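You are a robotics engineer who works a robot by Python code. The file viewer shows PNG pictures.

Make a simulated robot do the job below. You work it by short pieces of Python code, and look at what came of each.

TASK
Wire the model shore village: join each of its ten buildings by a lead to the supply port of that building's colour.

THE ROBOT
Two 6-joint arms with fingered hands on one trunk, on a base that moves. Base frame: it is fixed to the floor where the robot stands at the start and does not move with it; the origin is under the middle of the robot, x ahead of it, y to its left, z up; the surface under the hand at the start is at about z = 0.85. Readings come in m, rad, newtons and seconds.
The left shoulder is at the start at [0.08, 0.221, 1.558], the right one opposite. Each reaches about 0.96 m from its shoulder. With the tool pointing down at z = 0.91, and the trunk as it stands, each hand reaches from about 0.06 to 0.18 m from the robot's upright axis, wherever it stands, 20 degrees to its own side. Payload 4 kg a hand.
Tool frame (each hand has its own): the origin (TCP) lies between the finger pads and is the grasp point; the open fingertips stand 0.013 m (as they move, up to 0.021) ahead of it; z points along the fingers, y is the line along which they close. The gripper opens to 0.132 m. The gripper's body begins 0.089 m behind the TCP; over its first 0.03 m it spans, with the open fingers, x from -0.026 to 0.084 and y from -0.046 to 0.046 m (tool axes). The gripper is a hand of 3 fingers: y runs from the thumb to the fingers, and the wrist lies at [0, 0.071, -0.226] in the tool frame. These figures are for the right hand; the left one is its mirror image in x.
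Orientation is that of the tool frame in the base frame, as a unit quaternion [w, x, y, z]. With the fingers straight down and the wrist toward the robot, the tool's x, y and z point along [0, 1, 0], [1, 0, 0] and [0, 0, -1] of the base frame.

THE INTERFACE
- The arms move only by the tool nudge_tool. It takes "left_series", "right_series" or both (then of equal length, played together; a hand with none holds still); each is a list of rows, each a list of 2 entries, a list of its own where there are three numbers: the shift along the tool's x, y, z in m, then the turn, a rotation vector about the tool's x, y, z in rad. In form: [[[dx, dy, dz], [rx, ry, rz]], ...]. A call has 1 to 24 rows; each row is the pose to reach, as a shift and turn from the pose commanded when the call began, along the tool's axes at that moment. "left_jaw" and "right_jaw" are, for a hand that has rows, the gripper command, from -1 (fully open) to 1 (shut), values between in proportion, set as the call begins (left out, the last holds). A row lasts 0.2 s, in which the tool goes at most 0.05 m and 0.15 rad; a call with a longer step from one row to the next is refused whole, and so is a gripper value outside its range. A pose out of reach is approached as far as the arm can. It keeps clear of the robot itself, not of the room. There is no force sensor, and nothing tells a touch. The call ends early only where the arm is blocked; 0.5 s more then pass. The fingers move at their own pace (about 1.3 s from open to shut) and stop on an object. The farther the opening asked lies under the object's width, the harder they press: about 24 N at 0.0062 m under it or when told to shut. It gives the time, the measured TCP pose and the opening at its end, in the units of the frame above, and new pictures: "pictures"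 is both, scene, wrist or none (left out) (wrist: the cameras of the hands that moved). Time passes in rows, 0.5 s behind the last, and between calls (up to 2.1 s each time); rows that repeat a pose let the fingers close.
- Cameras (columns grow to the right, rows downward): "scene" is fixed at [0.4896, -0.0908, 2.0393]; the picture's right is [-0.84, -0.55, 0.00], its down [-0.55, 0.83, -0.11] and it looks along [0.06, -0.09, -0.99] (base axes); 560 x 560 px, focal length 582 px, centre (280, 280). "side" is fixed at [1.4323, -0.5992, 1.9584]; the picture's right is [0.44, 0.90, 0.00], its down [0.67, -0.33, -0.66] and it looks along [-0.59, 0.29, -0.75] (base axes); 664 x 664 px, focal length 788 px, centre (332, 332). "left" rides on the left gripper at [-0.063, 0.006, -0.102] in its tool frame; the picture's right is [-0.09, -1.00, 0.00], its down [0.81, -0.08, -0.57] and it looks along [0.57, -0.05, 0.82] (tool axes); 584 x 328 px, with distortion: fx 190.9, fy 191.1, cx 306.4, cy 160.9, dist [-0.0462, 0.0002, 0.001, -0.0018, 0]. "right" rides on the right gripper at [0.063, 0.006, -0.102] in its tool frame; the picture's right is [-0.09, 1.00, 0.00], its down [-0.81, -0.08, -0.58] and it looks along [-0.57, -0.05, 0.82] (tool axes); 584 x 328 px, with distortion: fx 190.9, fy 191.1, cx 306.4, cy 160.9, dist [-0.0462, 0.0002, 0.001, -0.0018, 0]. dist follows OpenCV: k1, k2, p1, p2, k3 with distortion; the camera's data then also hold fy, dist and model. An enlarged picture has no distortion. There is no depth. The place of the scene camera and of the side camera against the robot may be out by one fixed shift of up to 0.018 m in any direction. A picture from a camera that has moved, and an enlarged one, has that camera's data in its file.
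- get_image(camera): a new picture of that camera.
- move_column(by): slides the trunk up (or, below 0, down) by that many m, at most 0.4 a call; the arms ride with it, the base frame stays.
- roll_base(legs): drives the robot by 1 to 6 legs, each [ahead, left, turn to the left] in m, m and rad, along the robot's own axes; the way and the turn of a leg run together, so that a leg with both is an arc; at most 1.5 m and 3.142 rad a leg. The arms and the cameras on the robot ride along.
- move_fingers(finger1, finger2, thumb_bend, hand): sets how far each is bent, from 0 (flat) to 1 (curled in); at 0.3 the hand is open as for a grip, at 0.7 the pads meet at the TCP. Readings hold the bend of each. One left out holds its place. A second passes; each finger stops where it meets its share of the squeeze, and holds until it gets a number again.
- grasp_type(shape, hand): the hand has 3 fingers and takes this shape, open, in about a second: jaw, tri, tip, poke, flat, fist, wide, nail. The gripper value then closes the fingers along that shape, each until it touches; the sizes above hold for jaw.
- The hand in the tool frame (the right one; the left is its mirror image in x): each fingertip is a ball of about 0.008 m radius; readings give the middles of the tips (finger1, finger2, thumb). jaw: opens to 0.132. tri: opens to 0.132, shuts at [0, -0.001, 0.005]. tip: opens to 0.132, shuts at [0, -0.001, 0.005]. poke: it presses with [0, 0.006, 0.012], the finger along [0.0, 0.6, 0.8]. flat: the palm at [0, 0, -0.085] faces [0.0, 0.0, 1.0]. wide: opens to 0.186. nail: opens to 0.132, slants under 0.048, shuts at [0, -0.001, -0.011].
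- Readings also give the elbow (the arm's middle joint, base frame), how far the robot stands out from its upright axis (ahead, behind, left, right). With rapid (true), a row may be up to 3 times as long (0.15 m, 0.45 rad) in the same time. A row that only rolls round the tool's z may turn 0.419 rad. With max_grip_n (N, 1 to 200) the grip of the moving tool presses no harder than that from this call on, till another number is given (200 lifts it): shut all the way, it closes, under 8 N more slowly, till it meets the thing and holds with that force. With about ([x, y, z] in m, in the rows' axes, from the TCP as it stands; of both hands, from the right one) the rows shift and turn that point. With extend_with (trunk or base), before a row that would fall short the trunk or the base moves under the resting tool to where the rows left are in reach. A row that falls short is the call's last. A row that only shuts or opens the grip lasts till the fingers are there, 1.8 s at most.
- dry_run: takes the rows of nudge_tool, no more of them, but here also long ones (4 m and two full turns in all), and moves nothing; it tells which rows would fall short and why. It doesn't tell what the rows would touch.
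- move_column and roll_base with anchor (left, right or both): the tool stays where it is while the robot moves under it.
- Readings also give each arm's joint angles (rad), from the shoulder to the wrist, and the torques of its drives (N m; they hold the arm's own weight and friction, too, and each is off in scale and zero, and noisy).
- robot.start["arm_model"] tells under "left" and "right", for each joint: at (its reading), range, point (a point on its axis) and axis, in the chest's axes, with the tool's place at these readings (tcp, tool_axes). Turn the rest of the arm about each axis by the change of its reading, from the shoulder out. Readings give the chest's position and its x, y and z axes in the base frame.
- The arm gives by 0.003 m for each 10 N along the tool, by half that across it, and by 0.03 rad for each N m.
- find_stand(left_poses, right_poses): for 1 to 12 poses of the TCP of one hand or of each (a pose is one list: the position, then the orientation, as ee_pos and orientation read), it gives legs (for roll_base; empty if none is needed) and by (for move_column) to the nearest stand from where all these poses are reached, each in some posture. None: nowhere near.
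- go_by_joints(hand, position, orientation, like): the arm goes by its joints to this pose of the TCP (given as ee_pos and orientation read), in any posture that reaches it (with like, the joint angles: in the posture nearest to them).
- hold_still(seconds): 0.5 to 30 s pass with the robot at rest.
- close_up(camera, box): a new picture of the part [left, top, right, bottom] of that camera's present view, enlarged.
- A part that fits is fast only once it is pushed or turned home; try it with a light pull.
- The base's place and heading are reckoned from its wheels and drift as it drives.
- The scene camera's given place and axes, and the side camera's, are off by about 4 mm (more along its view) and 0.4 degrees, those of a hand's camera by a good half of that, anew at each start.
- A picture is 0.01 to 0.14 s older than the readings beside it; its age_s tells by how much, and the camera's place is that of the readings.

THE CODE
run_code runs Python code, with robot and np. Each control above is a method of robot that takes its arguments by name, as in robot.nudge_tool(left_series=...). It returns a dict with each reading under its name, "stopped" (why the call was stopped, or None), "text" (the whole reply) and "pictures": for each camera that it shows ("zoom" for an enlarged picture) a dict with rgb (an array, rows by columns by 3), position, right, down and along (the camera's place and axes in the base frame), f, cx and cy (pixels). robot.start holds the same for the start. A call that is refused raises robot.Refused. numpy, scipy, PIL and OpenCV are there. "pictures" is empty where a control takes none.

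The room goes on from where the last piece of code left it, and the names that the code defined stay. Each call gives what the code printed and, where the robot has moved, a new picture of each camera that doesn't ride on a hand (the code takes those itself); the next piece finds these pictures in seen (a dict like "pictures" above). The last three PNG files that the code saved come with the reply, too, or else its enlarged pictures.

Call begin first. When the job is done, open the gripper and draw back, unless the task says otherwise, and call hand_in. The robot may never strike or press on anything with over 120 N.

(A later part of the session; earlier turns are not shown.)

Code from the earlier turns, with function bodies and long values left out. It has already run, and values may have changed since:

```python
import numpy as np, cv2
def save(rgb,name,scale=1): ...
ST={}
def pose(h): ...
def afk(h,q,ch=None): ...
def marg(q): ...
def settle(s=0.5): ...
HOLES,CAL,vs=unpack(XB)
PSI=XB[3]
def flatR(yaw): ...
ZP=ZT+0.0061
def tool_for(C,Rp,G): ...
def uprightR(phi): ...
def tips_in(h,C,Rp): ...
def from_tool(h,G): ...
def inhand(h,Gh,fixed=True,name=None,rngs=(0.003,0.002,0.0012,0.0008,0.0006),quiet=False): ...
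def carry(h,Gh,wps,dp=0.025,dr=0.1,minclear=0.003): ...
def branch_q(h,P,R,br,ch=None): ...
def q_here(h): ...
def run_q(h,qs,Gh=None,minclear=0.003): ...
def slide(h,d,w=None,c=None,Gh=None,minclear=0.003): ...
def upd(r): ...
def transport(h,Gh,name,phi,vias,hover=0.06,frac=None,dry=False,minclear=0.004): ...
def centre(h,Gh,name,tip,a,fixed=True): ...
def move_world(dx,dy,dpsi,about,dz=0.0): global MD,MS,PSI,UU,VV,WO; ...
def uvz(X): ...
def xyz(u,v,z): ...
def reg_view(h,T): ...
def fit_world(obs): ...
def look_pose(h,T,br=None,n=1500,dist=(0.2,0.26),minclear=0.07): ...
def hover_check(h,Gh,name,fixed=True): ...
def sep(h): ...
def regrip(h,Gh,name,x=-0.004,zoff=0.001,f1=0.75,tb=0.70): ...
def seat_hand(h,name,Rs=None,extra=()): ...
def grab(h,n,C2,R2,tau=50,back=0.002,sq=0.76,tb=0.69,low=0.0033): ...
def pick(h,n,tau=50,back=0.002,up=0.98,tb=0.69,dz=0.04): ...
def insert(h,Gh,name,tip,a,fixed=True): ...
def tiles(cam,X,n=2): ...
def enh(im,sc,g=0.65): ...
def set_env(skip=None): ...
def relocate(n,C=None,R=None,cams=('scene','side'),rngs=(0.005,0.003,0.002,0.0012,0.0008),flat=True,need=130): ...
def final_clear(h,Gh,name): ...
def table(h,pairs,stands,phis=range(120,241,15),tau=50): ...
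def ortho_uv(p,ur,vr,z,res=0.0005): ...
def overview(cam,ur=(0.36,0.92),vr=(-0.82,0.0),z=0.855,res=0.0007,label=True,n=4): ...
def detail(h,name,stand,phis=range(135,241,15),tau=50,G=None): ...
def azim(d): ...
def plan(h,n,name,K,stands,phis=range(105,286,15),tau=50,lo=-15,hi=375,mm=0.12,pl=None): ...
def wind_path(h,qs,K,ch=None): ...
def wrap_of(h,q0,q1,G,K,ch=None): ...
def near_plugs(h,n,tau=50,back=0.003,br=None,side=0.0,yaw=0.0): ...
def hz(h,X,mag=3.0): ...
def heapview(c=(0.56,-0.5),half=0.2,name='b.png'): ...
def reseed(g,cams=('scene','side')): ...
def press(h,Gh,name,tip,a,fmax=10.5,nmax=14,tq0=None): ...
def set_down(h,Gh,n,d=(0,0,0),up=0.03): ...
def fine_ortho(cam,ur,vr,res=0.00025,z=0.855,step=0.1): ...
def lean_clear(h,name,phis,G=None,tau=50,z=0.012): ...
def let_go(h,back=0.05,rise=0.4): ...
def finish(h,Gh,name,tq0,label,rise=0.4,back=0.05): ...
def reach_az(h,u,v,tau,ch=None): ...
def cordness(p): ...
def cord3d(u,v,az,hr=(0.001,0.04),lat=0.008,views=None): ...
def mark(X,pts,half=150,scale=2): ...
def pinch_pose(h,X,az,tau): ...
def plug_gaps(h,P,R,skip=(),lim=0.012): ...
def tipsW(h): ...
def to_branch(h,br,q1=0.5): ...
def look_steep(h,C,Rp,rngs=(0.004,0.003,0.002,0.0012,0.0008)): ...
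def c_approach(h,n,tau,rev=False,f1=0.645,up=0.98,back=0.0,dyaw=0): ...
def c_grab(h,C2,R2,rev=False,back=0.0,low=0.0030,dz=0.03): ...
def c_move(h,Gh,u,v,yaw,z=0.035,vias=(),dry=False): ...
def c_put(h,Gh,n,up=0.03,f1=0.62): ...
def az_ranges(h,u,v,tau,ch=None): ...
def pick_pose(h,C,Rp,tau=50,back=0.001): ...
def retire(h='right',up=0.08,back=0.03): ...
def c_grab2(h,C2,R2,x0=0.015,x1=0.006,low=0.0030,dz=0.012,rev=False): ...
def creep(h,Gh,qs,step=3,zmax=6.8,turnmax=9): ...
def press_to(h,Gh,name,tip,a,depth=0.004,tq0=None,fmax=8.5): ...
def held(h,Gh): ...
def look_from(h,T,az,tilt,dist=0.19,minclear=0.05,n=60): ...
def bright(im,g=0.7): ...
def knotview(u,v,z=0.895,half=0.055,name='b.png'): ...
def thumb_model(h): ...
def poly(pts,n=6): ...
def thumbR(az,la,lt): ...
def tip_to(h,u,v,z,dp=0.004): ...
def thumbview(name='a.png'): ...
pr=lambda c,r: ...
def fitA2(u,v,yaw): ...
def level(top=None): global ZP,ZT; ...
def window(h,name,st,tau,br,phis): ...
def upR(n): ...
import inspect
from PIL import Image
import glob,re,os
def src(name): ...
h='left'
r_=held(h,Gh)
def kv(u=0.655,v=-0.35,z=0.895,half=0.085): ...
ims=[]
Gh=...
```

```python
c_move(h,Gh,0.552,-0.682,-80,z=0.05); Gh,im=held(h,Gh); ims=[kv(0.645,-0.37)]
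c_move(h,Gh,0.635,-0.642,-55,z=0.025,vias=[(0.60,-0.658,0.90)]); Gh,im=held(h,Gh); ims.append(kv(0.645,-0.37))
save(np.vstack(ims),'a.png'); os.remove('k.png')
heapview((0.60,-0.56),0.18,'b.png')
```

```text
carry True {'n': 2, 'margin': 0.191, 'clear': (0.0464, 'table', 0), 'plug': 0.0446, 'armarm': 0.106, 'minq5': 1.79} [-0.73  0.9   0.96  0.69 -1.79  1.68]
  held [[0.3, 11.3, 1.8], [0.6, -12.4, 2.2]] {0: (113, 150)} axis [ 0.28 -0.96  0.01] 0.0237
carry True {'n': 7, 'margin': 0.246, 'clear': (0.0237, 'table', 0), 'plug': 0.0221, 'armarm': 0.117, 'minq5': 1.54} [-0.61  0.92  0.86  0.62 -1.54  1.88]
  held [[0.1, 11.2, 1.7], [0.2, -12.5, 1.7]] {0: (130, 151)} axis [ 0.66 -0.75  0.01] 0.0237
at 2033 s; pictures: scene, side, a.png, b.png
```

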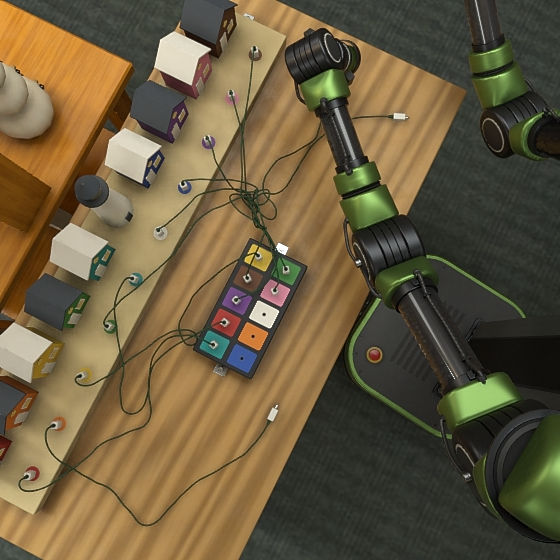

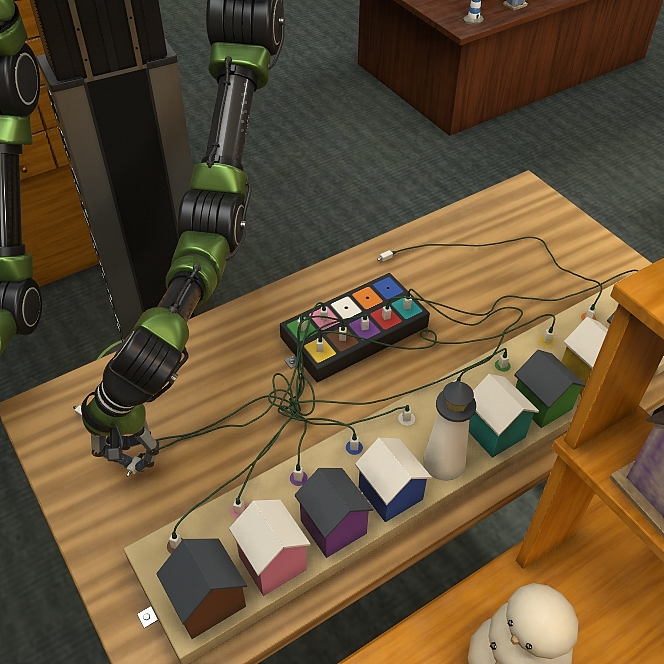

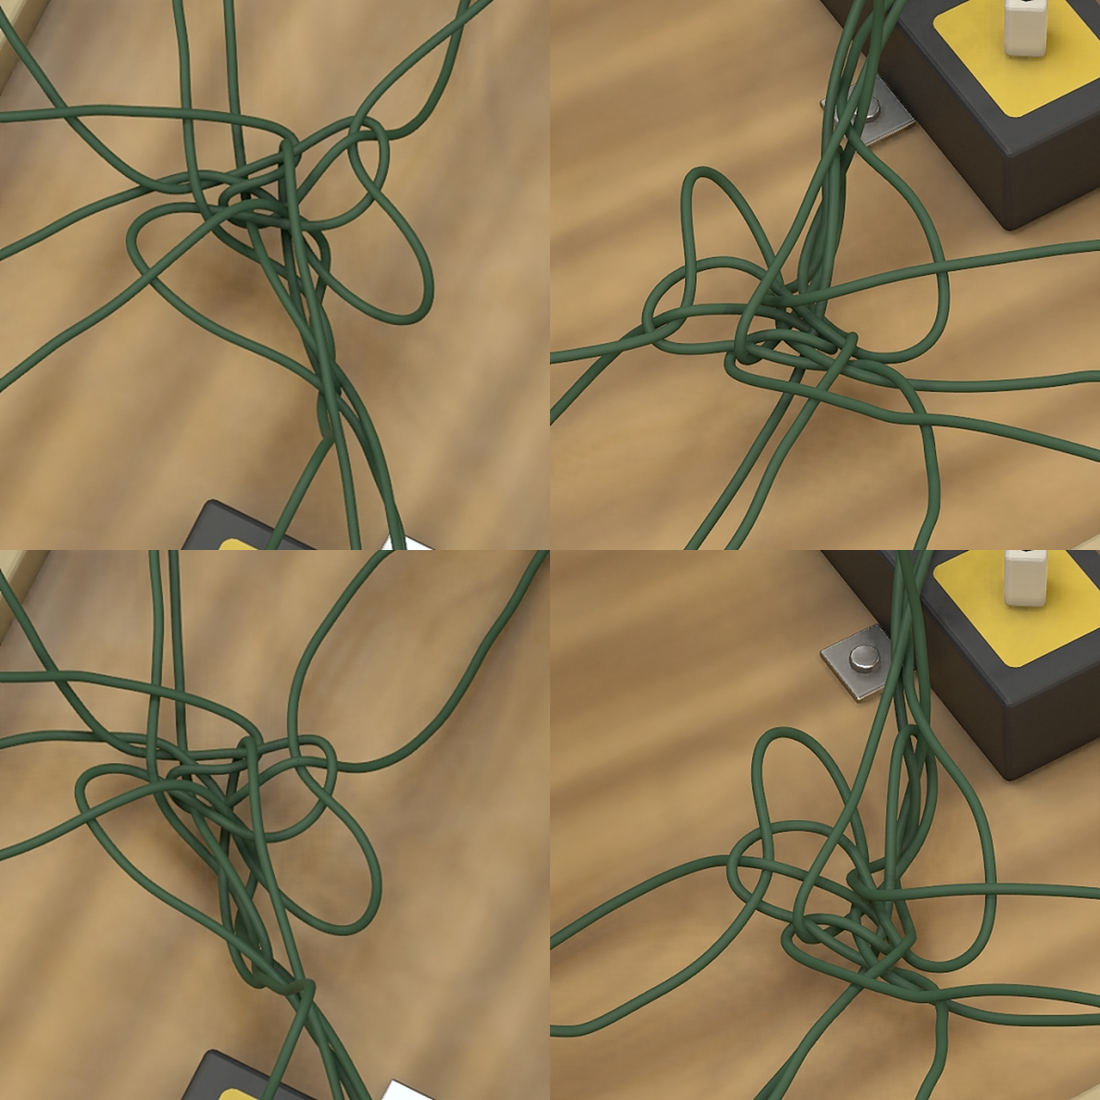

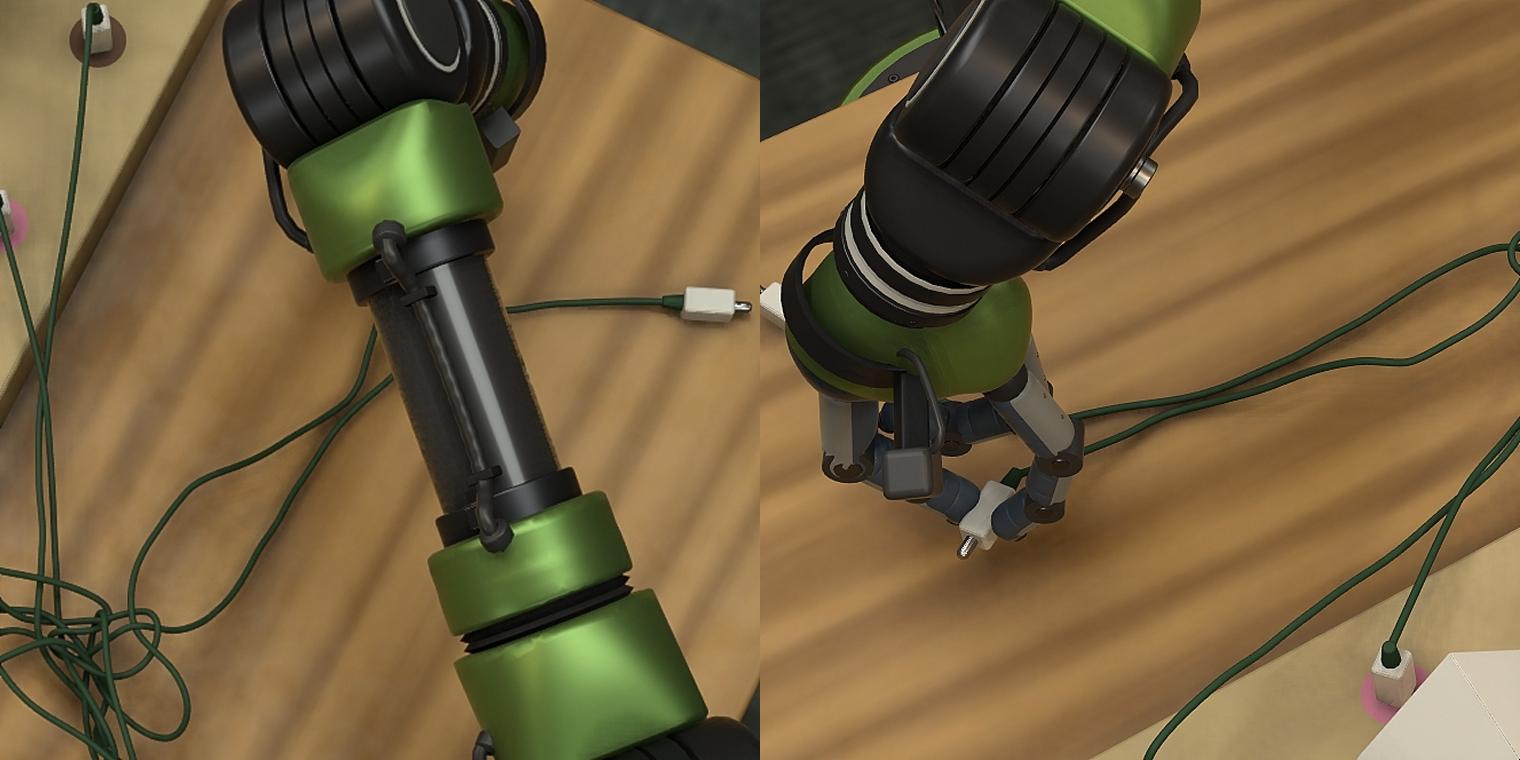

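```python
im=c_put(h,Gh,'A1',up=0.03); save(im,'a.png')
slide(h,[0,0,0.06]); settle()
print(near_plugs(h,'A1',46))
K=xyz(0.638,-0.385,0.905)
plan(h,'A1','p_white',K,[None,(0.091,-0.344,-0.24),(0.091,-0.344,-0.21),(0.091,-0.344,-0.17)],phis=range(120,186,5),tau=46,lo=-400,hi=400)
detail(h,'p_white',(0.091,-0.344,-0.21),range(120,186,10),tau=46)
```

```text
put A1 [ 0.6349 -0.6392  0.8587] -61.0 {0: (148, 178)}
A1 46 q [-0.73  0.48  1.44 -0.52 -1.37 -1.13] marg 0.64 near {} arm clear [0.028 0.06  0.099 0.123 0.065 0.077 0.105 0.12 ]
[-0.7254  0.4789  1.4396 -0.5185 -1.3699 -1.1252]
== left A1 p_white
    None  | A m0.64 150:100 155:102
    (0.091, -0.344, -0.24)  | A m0.72 145:97 150:100 155:102 160:104 165:106
    (0.091, -0.344, -0.21)  | A m0.79 145:97 150:100 155:102 160:104 165:106 170:108
    (0.091, -0.344, -0.17)  | A m0.71 145:97 150:100 155:102 160:104 165:106 170:108
  120 | A [ 0.53  0.01  1.87  1.34 -2.2   0.97] m-0.19 | B [ 0.53  0.01  1.87 -1.8   2.2  -2.17] m-0.19 {}
  130 | A [ 0.54 -0.08  1.97  1.32 -2.05  1.02] m-0.04 | B [ 0.54 -0.08  1.97 -1.82  2.05 -2.12] m-0.04 {}
  140 | A [ 0.54 -0.17  2.06  1.28 -1.89  1.07] m0.12 | B [ 0.54 -0.17  2.06 -1.86  1.89 -2.08] m0.12 {'p_pink': (0.0171, 1)}
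  150 | A [ 0.51 -0.26  2.14  1.23 -1.7   1.12] m0.30 | B [ 0.51 -0.26  2.14 -1.91  1.7  -2.03] m0.30 {'p_pink': (0.0119, 1)}
  160 | A [ 0.46 -0.35  2.21  1.17 -1.49  1.18] m0.36 | B [ 0.46 -0.35  2.21 -1.97  1.49 -1.96] m0.36 {'p_pink': (0.007, 1)}
  170 | A [ 0.36 -0.43  2.26  1.08 -1.25  1.27] m0.31 | B [ 0.36 -0.43  2.26 -2.06  1.25 -1.87] m0.31 {'p_pink': (0.003, 1)}
  180 | A [ 0.23 -0.49  2.29  0.93 -0.98  1.43] m0.27 | B [ 0.23 -0.49  2.29 -2.21  0.98 -1.72] m0.27 {'p_pink': (0.001, 1)}
at 2044 s; pictures: scene, side, a.png
```

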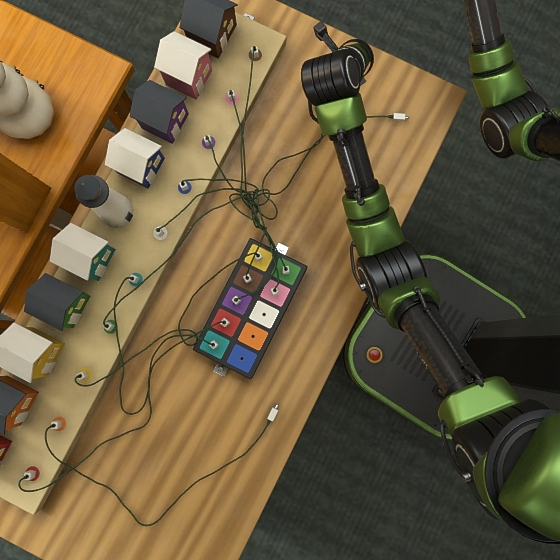

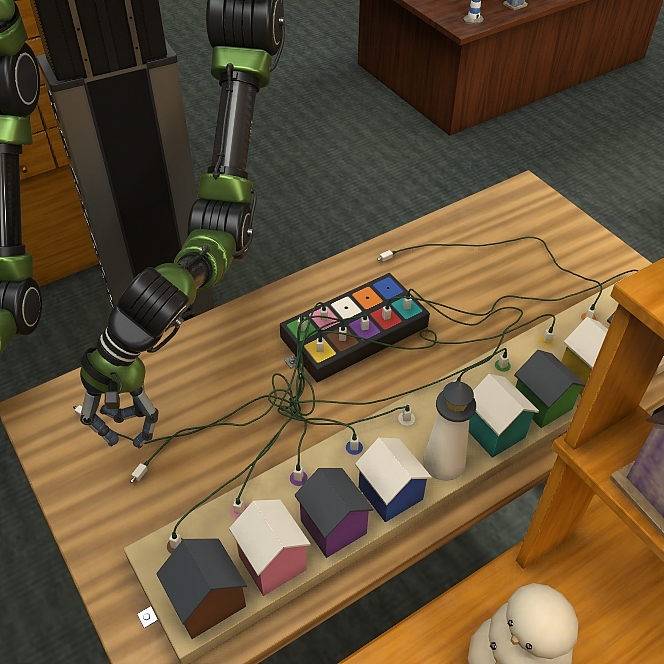

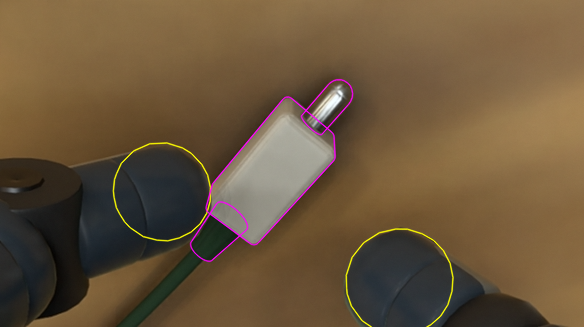

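```python
upd(robot.move_column(by=0.07)); settle()
print(ST['chest_pos'] if 'chest_pos' in ST else [k for k in ST.keys()])
Gh=pick(h,'A1',tau=46,back=0.004,up=1.0,dz=0.05)
```

```text
['stopped', 'text', 't', 'left_ee_pos', 'left_orientation', 'left_grip_width', 'left_shape', 'left_bend', 'left_fingertips', 'left_joint angles', 'left_joint torques', 'left_elbow', 'right_ee_pos', 'right_orientation', 'right_grip_width', 'right_shape', 'right_bend', 'right_fingertips', 'right_joint angles', 'right_joint torques', 'right_elbow', 'trunk travel left (down, up)', 'robot x, y, heading', 'stands out', 'chest position', 'chest axes', 'arm_model', "left joints allow a turn about the tool's z of", "right joints allow a turn about the tool's z of"]
approach: fit-map [-1.3  0.4 -0.6] [-1.4  0.5 -1. ] {0: (127, 149)} thumb [-2.  16.4 16.2]
  last step [-2.3 -1.9 -2.7] {0: (119, 139)}
  left over [-1.3 -0.2 -0.5] {0: (117, 133)}
  closed [-0.0123  0.0099  0.0015 -0.0007 -0.0111  0.0035] [0.7, 1.0, 0.67] 0.0241
inhand [-6.7 -1.   8.5] turn vs last [-3.3 -0.9 -6.2] tips [ -3.5 -13.1   3.8] [-4.2 11.   5. ] {0: (64, 85)} O [0. 0. 0.] axis [ 0.466 -0.884  0.034]
  lifted [-0.0123  0.0099  0.0015 -0.0007 -0.0111  0.0035] 0.0241
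inhand [-7.4 -1.1  7.4] turn vs last [5.5 0.9 1.3] tips [ -2.7 -12.3   4.8] [-2.9 11.8  3.6] {0: (70, 87), 1: (25, 28), 2: (89, 125)} O [ 0.5 -1.4  0.6] axis [ 0.485 -0.874  0.018]
at 2068 s; pictures: scene, side, a.png
```

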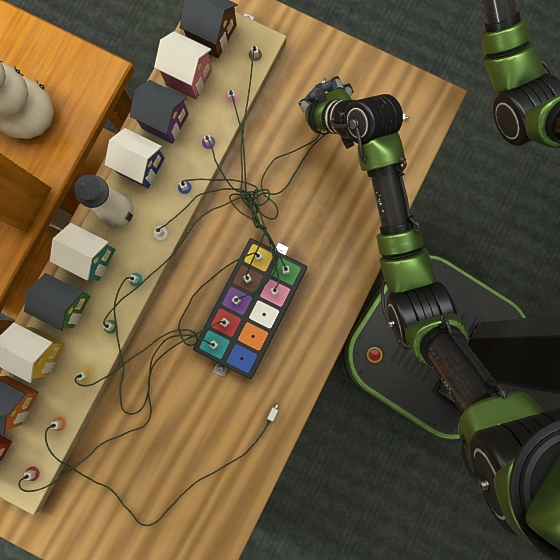

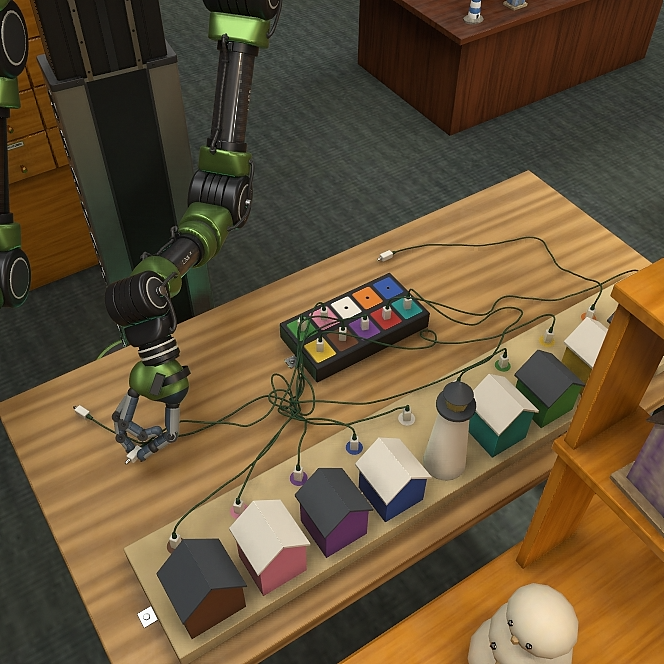

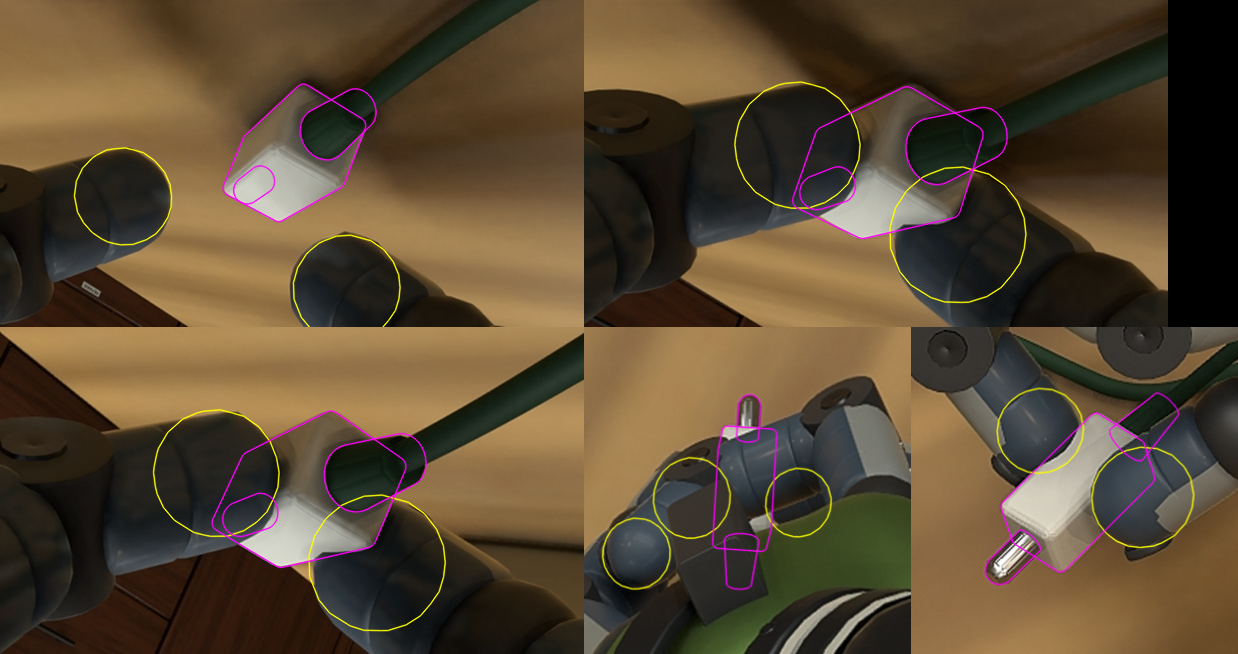

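```python
phi=150; name='p_white'
qs=transport(h,Gh,name,phi,[(0.60,-0.58,0.97),(0.55,-0.48,1.05),(0.53,-0.37,1.085),(0.54,-0.28,1.07),(0.542,-0.205,1.01)],frac=[0.1,0.4,0.7,0.93,1.0],hover=0.055,dry=True)
W=np.round(wind_path(h,qs,K,None))
for k in range(0,len(qs),4):
    P,R=afk(h,qs[k])[:2]; X=P+R@Gh[0]; print(k,np.round(uvz(X),3),np.round(qs[k],2),W[k],round(np.linalg.norm(X-K),3))
print(len(qs))
```

```text
transport True {'n': 45, 'margin': 0.043, 'clear': (0.0335, 'p_pink', 0), 'plug': 0.0325, 'armarm': 0.164, 'minq5': 1.34} [ 0.56 -0.22  2.2   1.34 -1.74  1.29]
0 [ 0.627 -0.624  0.919] [-0.71  0.4   1.52 -0.48 -1.34 -1.06] 25.0 0.239
4 [ 0.6  -0.58  0.97] [-0.65  0.21  1.85 -0.33 -1.37 -0.87] 45.0 0.209
8 [ 0.583 -0.547  0.997] [-0.59  0.1   2.02 -0.15 -1.41 -0.63] 69.0 0.194
12 [ 0.567 -0.513  1.023] [-0.52  0.01  2.16  0.04 -1.45 -0.39] 93.0 0.189
16 [ 0.55 -0.48  1.05] [-0.46 -0.07  2.29  0.23 -1.5  -0.15] 114.0 0.194
20 [ 0.543 -0.44   1.063] [-0.36 -0.13  2.38  0.43 -1.54  0.11] 132.0 0.192
24 [ 0.535 -0.4    1.075] [-0.24 -0.18  2.46  0.63 -1.59  0.38] 142.0 0.199
28 [ 0.531 -0.359  1.083] [-0.09 -0.2   2.52  0.84 -1.63  0.64] 143.0 0.209
32 [ 0.536 -0.314  1.076] [ 0.09 -0.19  2.51  1.05 -1.68  0.92] 130.0 0.211
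36 [ 0.54  -0.265  1.058] [ 0.28 -0.18  2.46  1.24 -1.72  1.16] 117.0 0.218
40 [ 0.542 -0.205  1.01 ] [ 0.48 -0.19  2.35  1.34 -1.74  1.29] 112.0 0.229
44 [ 0.538 -0.174  0.946] [ 0.56 -0.22  2.2   1.34 -1.74  1.29] 109.0 0.237
45
at 2068 s; pictures: none, as the robot has not moved
```

```python
qs=transport(h,Gh,name,phi,[(0.605,-0.58,0.97),(0.565,-0.48,1.05),(0.553,-0.37,1.085),(0.555,-0.28,1.07),(0.545,-0.205,1.01)],frac=[0.1,0.4,0.7,0.93,1.0],hover=0.055,dry=True)
run_q(h,qs[:29],Gh); settle()
Gh,inf=inhand(h,Gh); save(inf['im'],'a.png')
heapview((0.60,-0.36),0.2,'b.png')
```

```text
transport True {'n': 45, 'margin': 0.093, 'clear': (0.0335, 'p_pink', 0), 'plug': 0.0325, 'armarm': 0.165, 'minq5': 1.34} [ 0.56 -0.22  2.2   1.34 -1.74  1.29]
inhand [-7.7 -0.8  6.7] turn vs last [ 2.6 -1.   0.1] tips [ -2.  -11.6   5. ] [-2.2 12.4  2.8] {0: (68, 104), 1: (120, 150), 2: (139, 180)} O [ 0.9 -0.9 -0.8] axis [ 0.799  0.356 -0.484]
at 2076 s; pictures: scene, side, a.png, b.png
```

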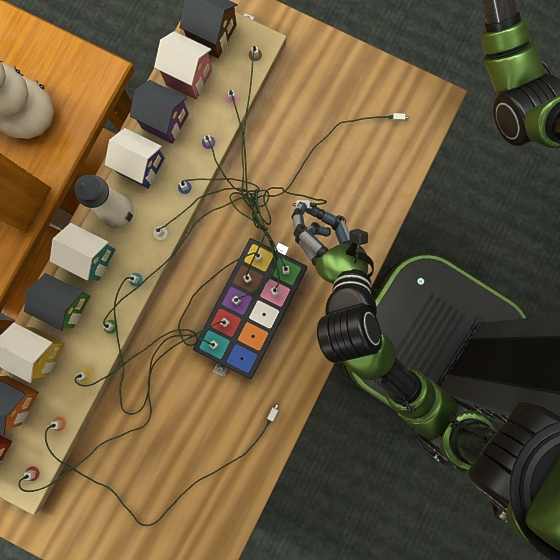

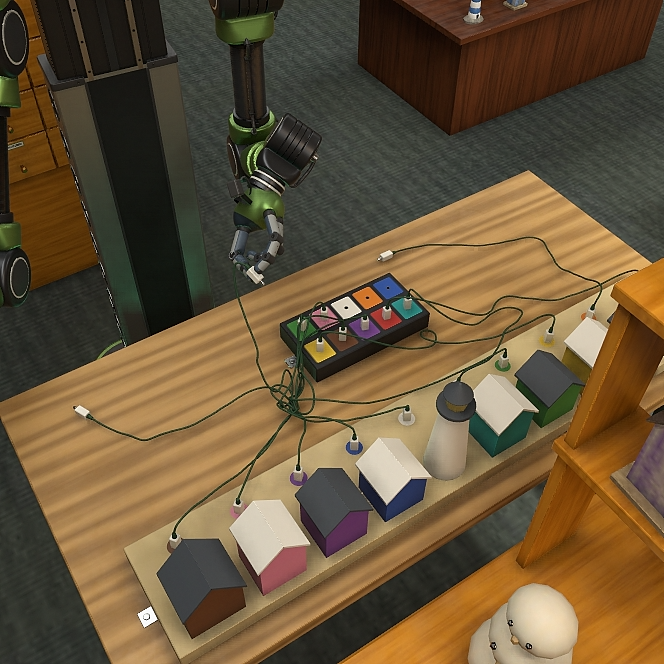

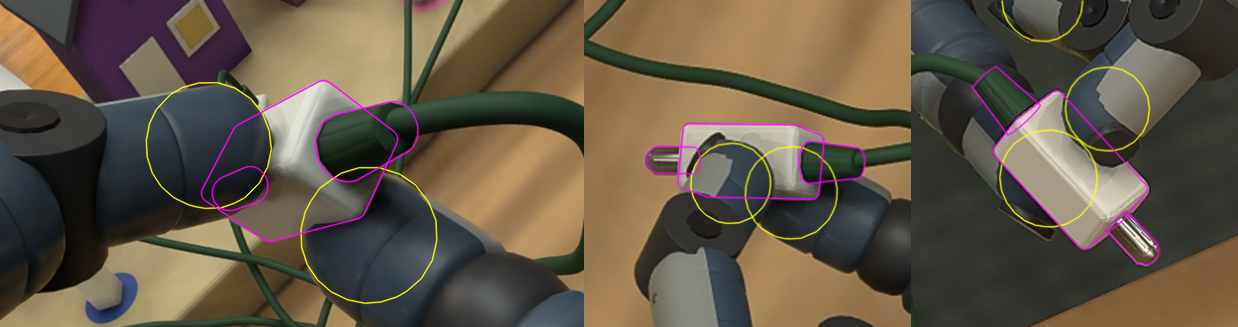

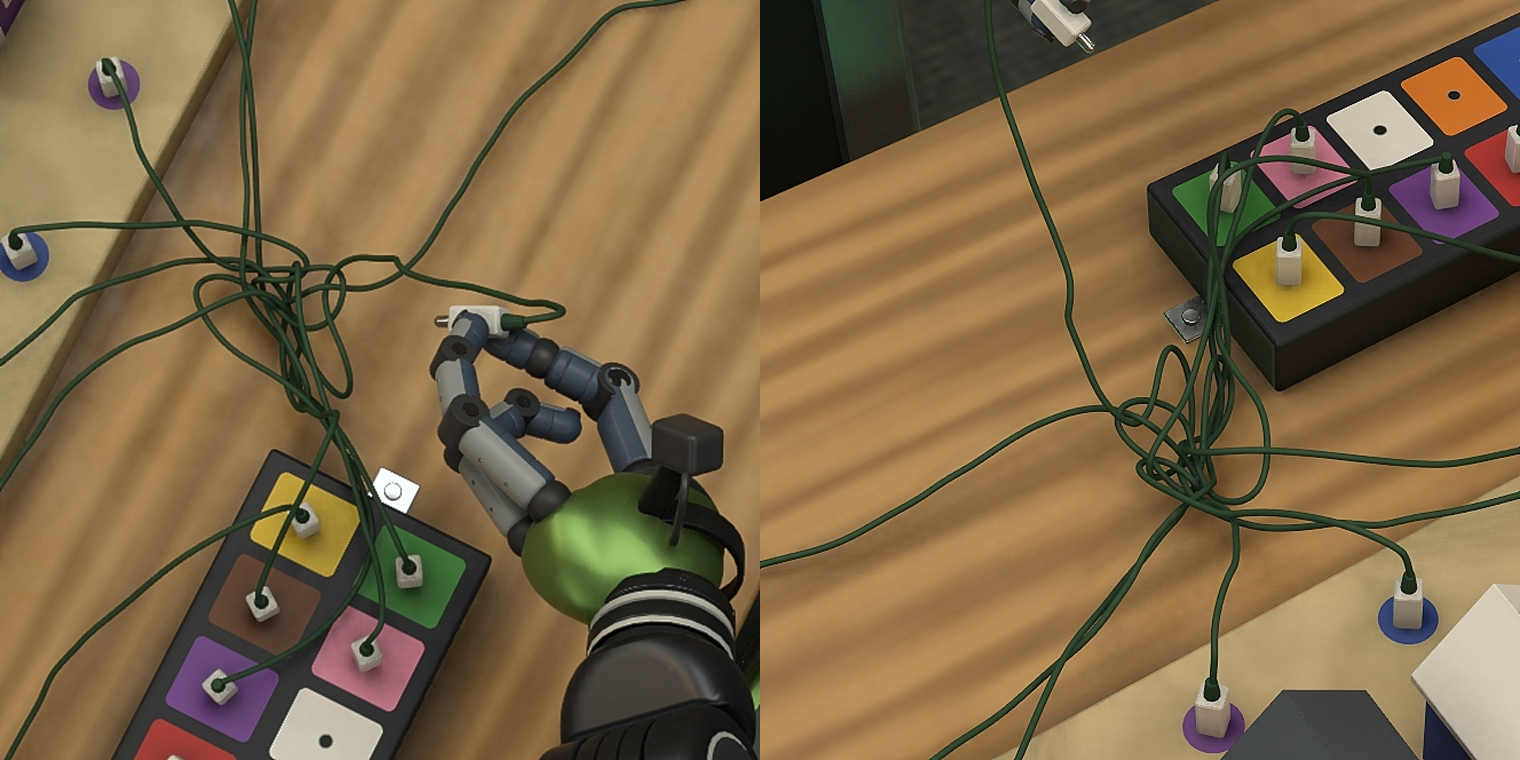

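```python
Gh=creep(h,Gh,qs[29:],step=4)
heapview((0.59,-0.29),0.17,'b.png')
```

```text
inhand [-7.3 -0.6  7.1] turn vs last [-2.3 -3.2  0.1] tips [ -2.4 -11.8   4.6] [-2.6 12.2  3.4] {0: (90, 109)} O [0. 0. 0.] axis [ 0.569  0.346 -0.746]
    at [ 0.555 -0.313  1.075] 0.0241
inhand [-7.3 -0.5  7. ] turn vs last [-0.6 -1.1  0.3] tips [ -2.3 -11.8   4.4] [-2.4 12.2  3.4] {0: (86, 109)} O [0. 0. 0.] axis [ 0.314  0.241 -0.918]
    at [ 0.555 -0.265  1.058] 0.0241
inhand [-7.4 -0.3  6.6] turn vs last [-0.5 -1.4 -0.7] tips [ -1.8 -11.6   4. ] [-2.3 12.5  3.2] {0: (87, 104)} O [0. 0. 0.] axis [ 0.058  0.137 -0.989]
    at [ 0.544 -0.204  1.011] 0.0241
inhand [-7.2 -0.4  6.8] turn vs last [-0.1 -0.4  1. ] tips [ -2.2 -11.8   4.1] [-2.2 12.3  3.4] {0: (89, 113)} O [0. 0. 0.] axis [-0.123  0.039 -0.992]
    at [ 0.539 -0.172  0.946] 0.0241
at 2083 s; pictures: scene, side, a.png, b.png
```

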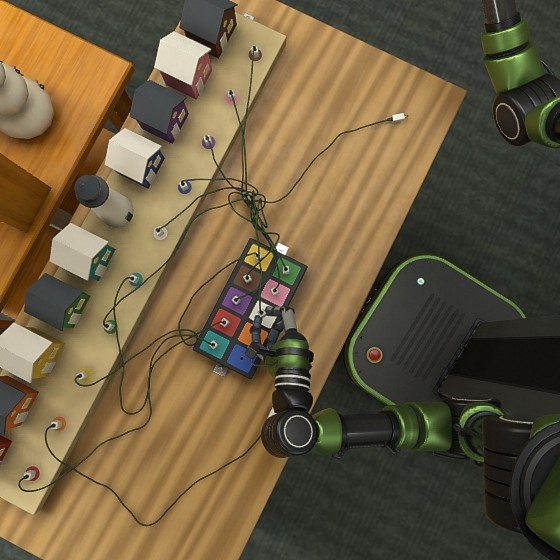

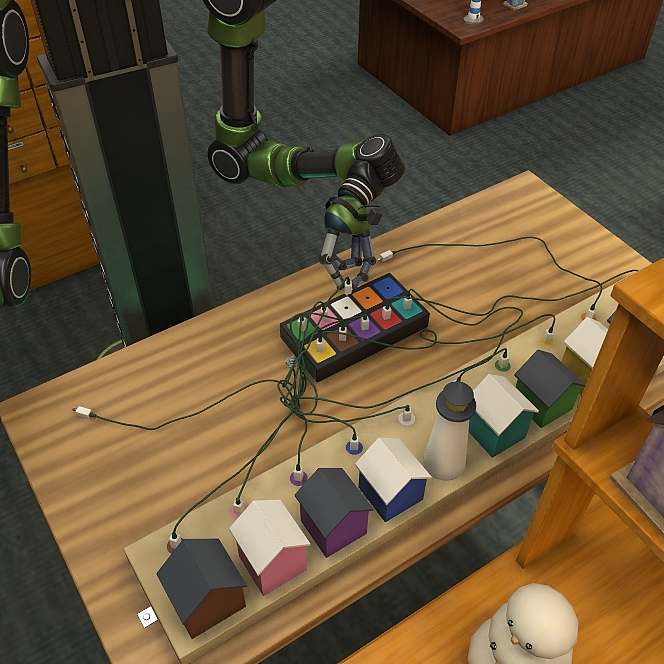

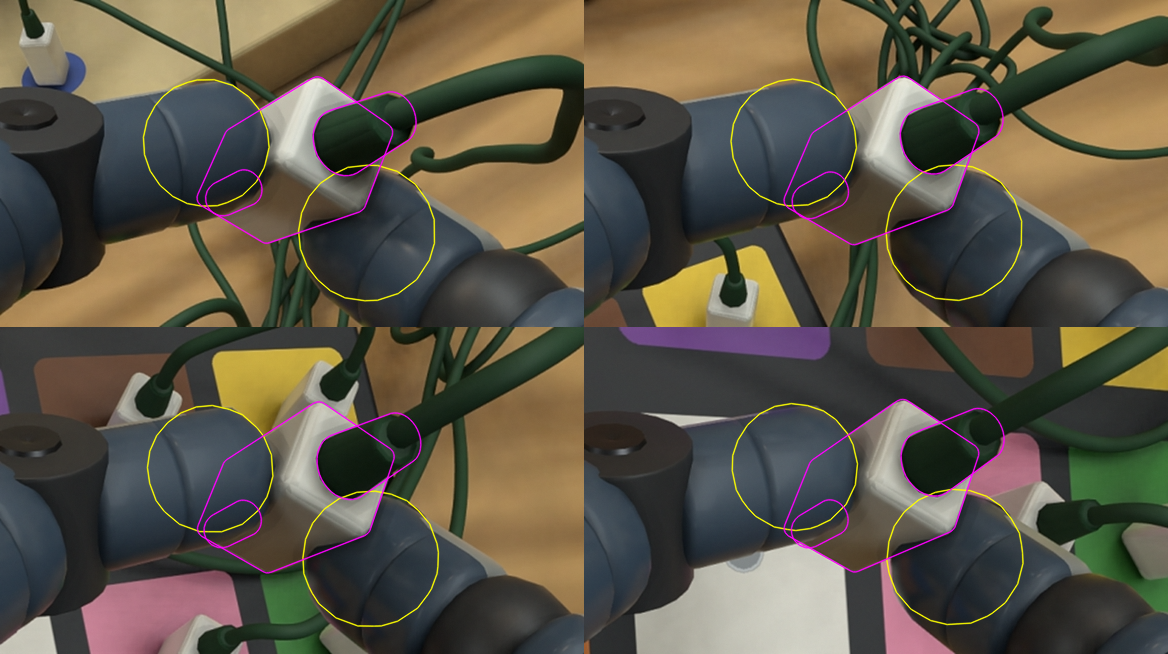

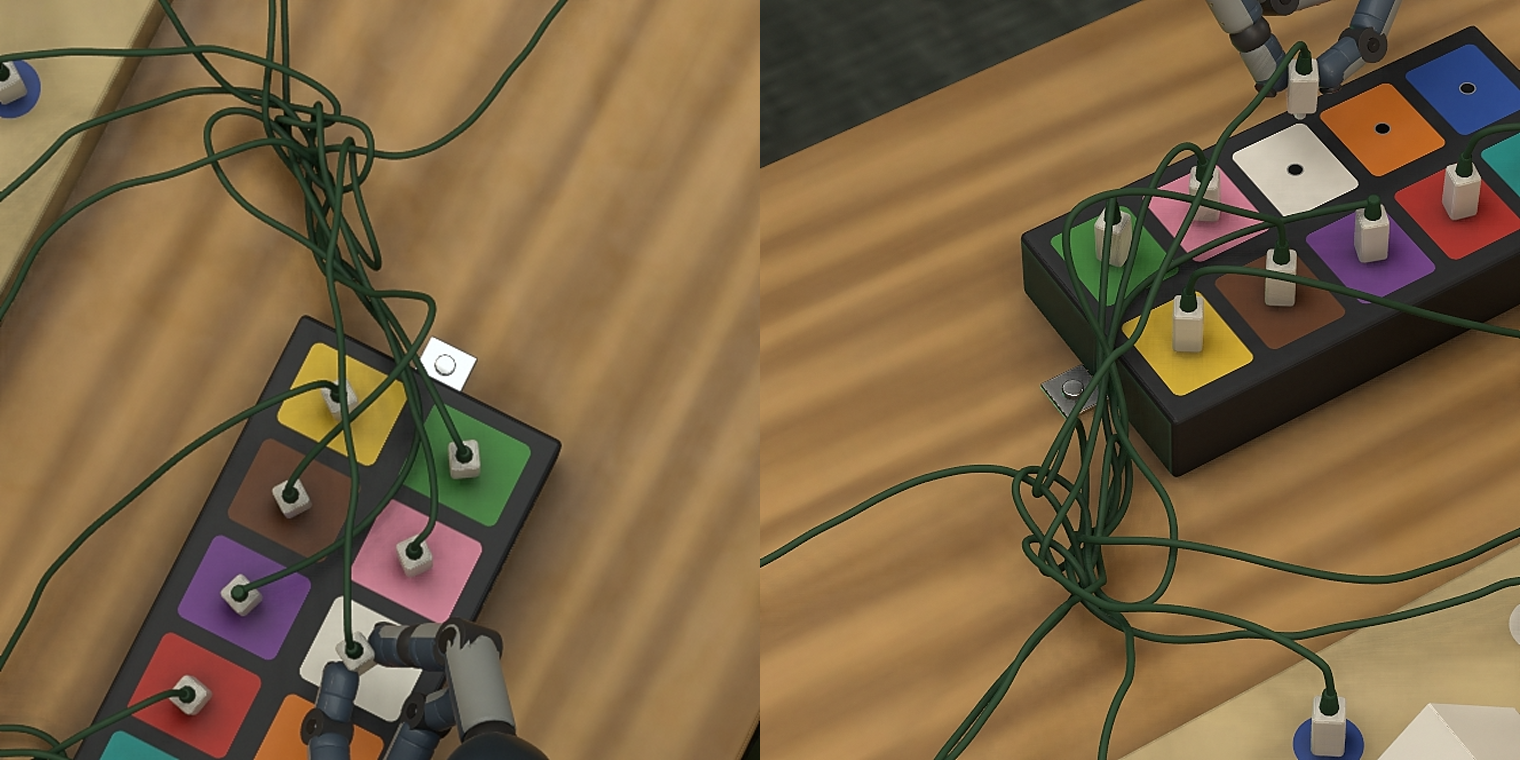

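```python
T=HOLES[name]+[0,0,0.048]
carry(h,Gh,[(T,uprightR(np.radians(phi)+PSI)),(HOLES[name]+[0,0,0.034],uprightR(np.radians(phi)+PSI))],dp=0.012); settle()
Gh,tip,a_=hover_check(h,Gh,name); print(np.round(tip*1000,1),np.round(a_,3))
print(final_clear(h,Gh,name))
```

```text
inhand [-7.1 -0.4  7. ] turn vs last [-0.7 -0.1  0.2] tips [ -2.4 -11.9   4.1] [-2.3 12.2  3.6] {0: (94, 112), 1: (61, 98), 2: (97, 126)} O [-1.  -1.2 -1.6] axis [ 0.001 -0.006 -1.   ]
pin tip mm [ 0.18 -2.12 13.  ] tilt deg [-0.4 -0.1] reg [-1.1 -0.8 -0.9 -0.3 -1.7 -1.5] {'p_purple': 77, 'p_brown': 69, 'p_yellow': 58, 'p_orange': 37, 'p_white': 60, 'p_pink': 25, 'p_green': 19, 'p_teal': 51, 'p_red': 64, 'p_blue': 61} sd [0.03 0.04 0.05]
[ 0.2 -2.1 13. ] [ 0.002 -0.007 -1.   ]
final clearance {'box': (-0.0023, 11), 'p_pink': (0.0172, 1)} marg 0.3
0.0172
at 2085 s; pictures: scene, side, a.png
```

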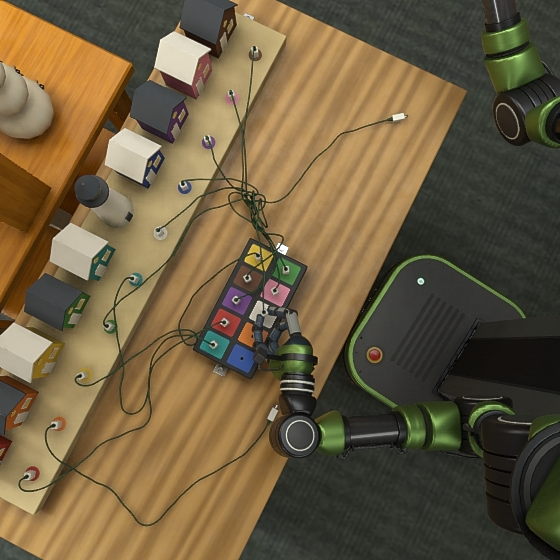

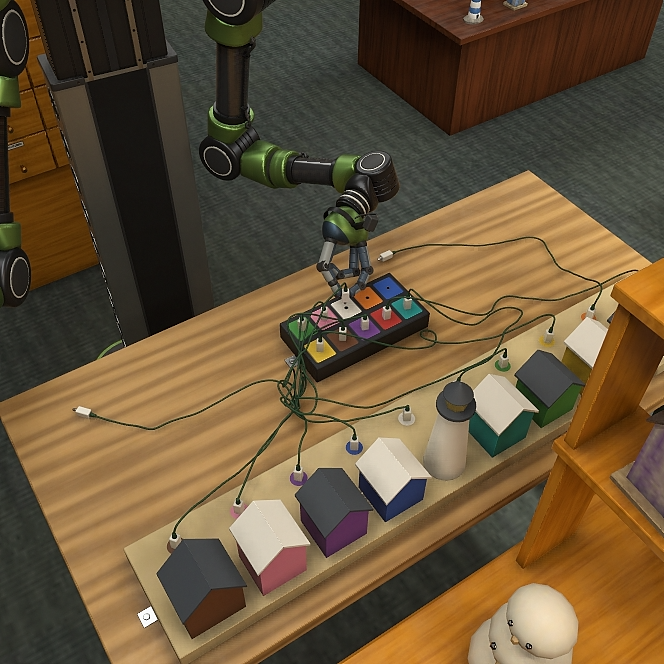

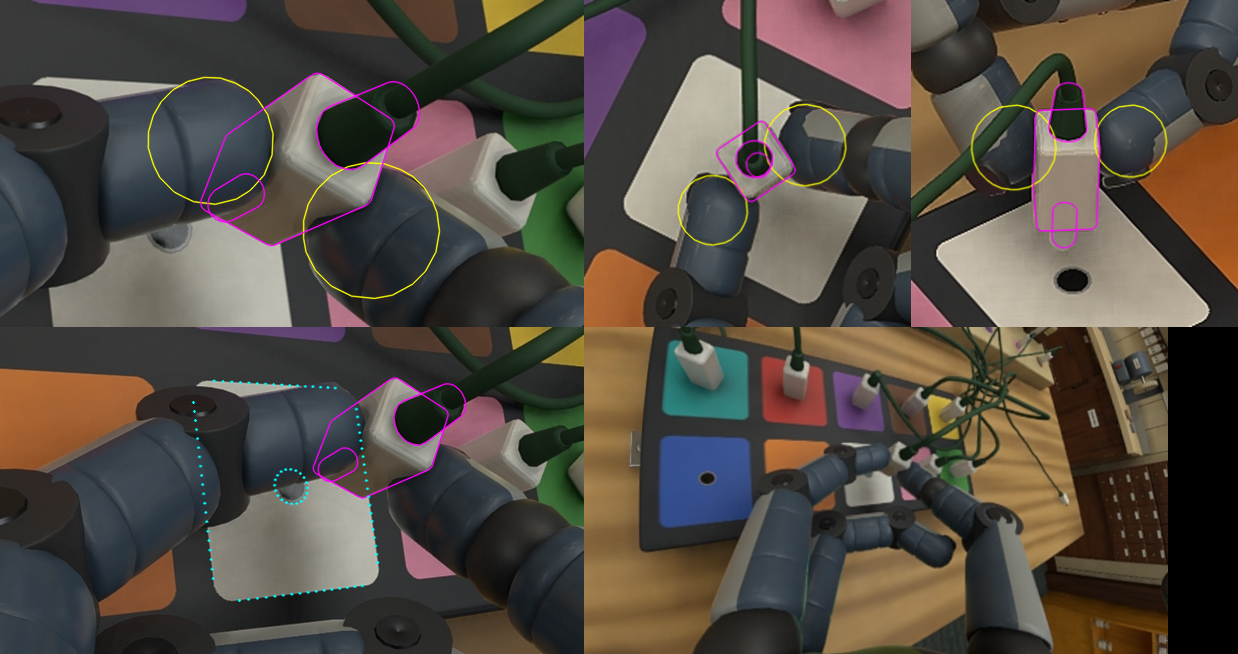

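```python
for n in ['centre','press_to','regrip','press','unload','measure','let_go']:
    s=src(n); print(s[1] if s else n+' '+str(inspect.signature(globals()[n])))
```

```text
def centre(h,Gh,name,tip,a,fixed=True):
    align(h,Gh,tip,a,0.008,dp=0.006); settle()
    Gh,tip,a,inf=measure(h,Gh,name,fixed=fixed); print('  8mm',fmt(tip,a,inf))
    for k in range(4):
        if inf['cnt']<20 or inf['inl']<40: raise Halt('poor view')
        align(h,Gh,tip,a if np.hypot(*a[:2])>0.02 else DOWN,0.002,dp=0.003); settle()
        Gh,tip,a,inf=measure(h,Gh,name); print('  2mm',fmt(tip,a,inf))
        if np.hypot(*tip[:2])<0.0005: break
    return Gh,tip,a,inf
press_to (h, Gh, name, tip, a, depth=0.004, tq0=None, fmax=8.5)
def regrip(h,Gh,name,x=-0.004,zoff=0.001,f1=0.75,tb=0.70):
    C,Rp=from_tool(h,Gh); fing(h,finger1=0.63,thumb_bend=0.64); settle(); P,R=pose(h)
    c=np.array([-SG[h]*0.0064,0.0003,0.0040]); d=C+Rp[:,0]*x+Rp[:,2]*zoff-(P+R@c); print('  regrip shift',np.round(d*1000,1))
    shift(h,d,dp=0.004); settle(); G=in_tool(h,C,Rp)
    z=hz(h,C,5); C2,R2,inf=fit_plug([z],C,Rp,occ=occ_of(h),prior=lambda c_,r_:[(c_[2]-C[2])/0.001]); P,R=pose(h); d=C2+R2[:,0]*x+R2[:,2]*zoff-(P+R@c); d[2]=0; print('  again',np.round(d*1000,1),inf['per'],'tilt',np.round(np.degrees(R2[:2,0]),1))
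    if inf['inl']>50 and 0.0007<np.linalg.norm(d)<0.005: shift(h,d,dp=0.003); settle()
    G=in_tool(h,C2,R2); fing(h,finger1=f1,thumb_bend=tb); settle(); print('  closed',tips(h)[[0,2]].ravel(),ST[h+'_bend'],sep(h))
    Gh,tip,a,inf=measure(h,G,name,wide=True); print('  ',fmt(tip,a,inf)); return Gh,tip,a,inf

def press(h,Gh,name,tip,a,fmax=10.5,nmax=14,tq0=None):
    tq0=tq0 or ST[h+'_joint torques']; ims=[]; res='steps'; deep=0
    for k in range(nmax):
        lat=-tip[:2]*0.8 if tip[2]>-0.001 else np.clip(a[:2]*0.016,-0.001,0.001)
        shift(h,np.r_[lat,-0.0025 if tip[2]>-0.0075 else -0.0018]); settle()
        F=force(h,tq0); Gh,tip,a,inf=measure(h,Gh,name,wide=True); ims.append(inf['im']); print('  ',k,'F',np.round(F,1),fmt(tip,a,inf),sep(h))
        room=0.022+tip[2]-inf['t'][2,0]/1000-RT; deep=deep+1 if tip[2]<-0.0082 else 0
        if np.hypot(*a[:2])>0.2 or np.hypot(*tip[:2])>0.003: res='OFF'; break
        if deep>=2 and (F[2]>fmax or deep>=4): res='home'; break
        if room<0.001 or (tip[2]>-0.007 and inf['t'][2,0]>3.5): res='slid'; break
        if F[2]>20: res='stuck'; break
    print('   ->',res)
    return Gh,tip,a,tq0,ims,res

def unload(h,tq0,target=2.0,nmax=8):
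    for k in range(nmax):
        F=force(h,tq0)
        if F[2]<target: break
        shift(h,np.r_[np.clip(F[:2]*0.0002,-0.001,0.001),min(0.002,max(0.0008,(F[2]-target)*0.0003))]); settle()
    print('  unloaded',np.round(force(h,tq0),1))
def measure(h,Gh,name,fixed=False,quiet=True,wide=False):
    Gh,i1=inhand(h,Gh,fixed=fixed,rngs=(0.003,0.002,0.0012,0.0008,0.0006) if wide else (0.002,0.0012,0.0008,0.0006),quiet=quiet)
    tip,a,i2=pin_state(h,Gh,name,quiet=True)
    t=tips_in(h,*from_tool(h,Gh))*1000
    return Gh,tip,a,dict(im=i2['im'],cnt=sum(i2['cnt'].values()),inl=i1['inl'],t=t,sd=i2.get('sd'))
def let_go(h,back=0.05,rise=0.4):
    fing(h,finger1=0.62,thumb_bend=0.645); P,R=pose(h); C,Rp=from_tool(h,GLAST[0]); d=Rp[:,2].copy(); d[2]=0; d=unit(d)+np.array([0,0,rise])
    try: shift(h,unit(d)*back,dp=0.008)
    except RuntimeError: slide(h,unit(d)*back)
at 2085 s; pictures: none, as the robot has not moved
```

```python
Gh,tip,a_,inf=centre(h,Gh,name,tip,a_); im0=inf['im']
r_=press_to(h,Gh,name,tip,a_); print(len(r_),[type(x).__name__ for x in r_])
```

```text
8mm tip [0.36 0.29 8.38] tilt [ 0.2 -0.8] reg 495 fit 233 f [ -2.3 -11.7   4.2] th [-2.  12.3  3.3]
  2mm tip [-0.11  0.73  1.26] tilt [-0.7  0.4] reg 504 fit 94 f [ -2.7 -12.    4.3] th [-2.6 12.1  3.7]
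  2mm tip [ 0.03 -0.69  1.68] tilt [-0.8  0.3] reg 498 fit 92 f [ -2.8 -12.    4.4] th [-2.7 12.1  3.8]
  2mm tip [-0.25  0.35  2.35] tilt [-1.   0.3] reg 499 fit 97 f [ -2.7 -12.    4.3] th [-2.6 12.1  3.7]
   0 F [-0.1 -0.7  0.9] tip [-0.19  0.74 -0.52] tilt [-3.1  0.6] reg 495 fit 88 f [ -2.9 -12.1   4.3] th [-2.6 12.   3.8] 0.0241
   1 F [0.4 0.8 2.9] tip [-0.36  1.09 -1.66] tilt [-2.9  2.7] reg 490 fit 93 f [ -2.1 -12.    4. ] th [-2.6 12.1  3.5] 0.0241
   2 F [ 0.6 -0.4  3.7] tip [-0.26  1.21 -3.14] tilt [-0.4  1.5] reg 502 fit 91 f [ -1.9 -11.5   4.1] th [-2.  12.   3.4] 0.0235
   3 F [-0.7  1.   7.4] tip [-0.27  1.04 -4.15] tilt [0.3 0.9] reg 498 fit 95 f [ -1.5 -11.8   4. ] th [-1.7 13.7  4.3] 0.0255
5 ['tuple', 'ndarray', 'ndarray', 'list', 'list']
at 2095 s; pictures: scene, side, 4888_zoom.png, 4889_zoom.png, 4890_zoom.png
```

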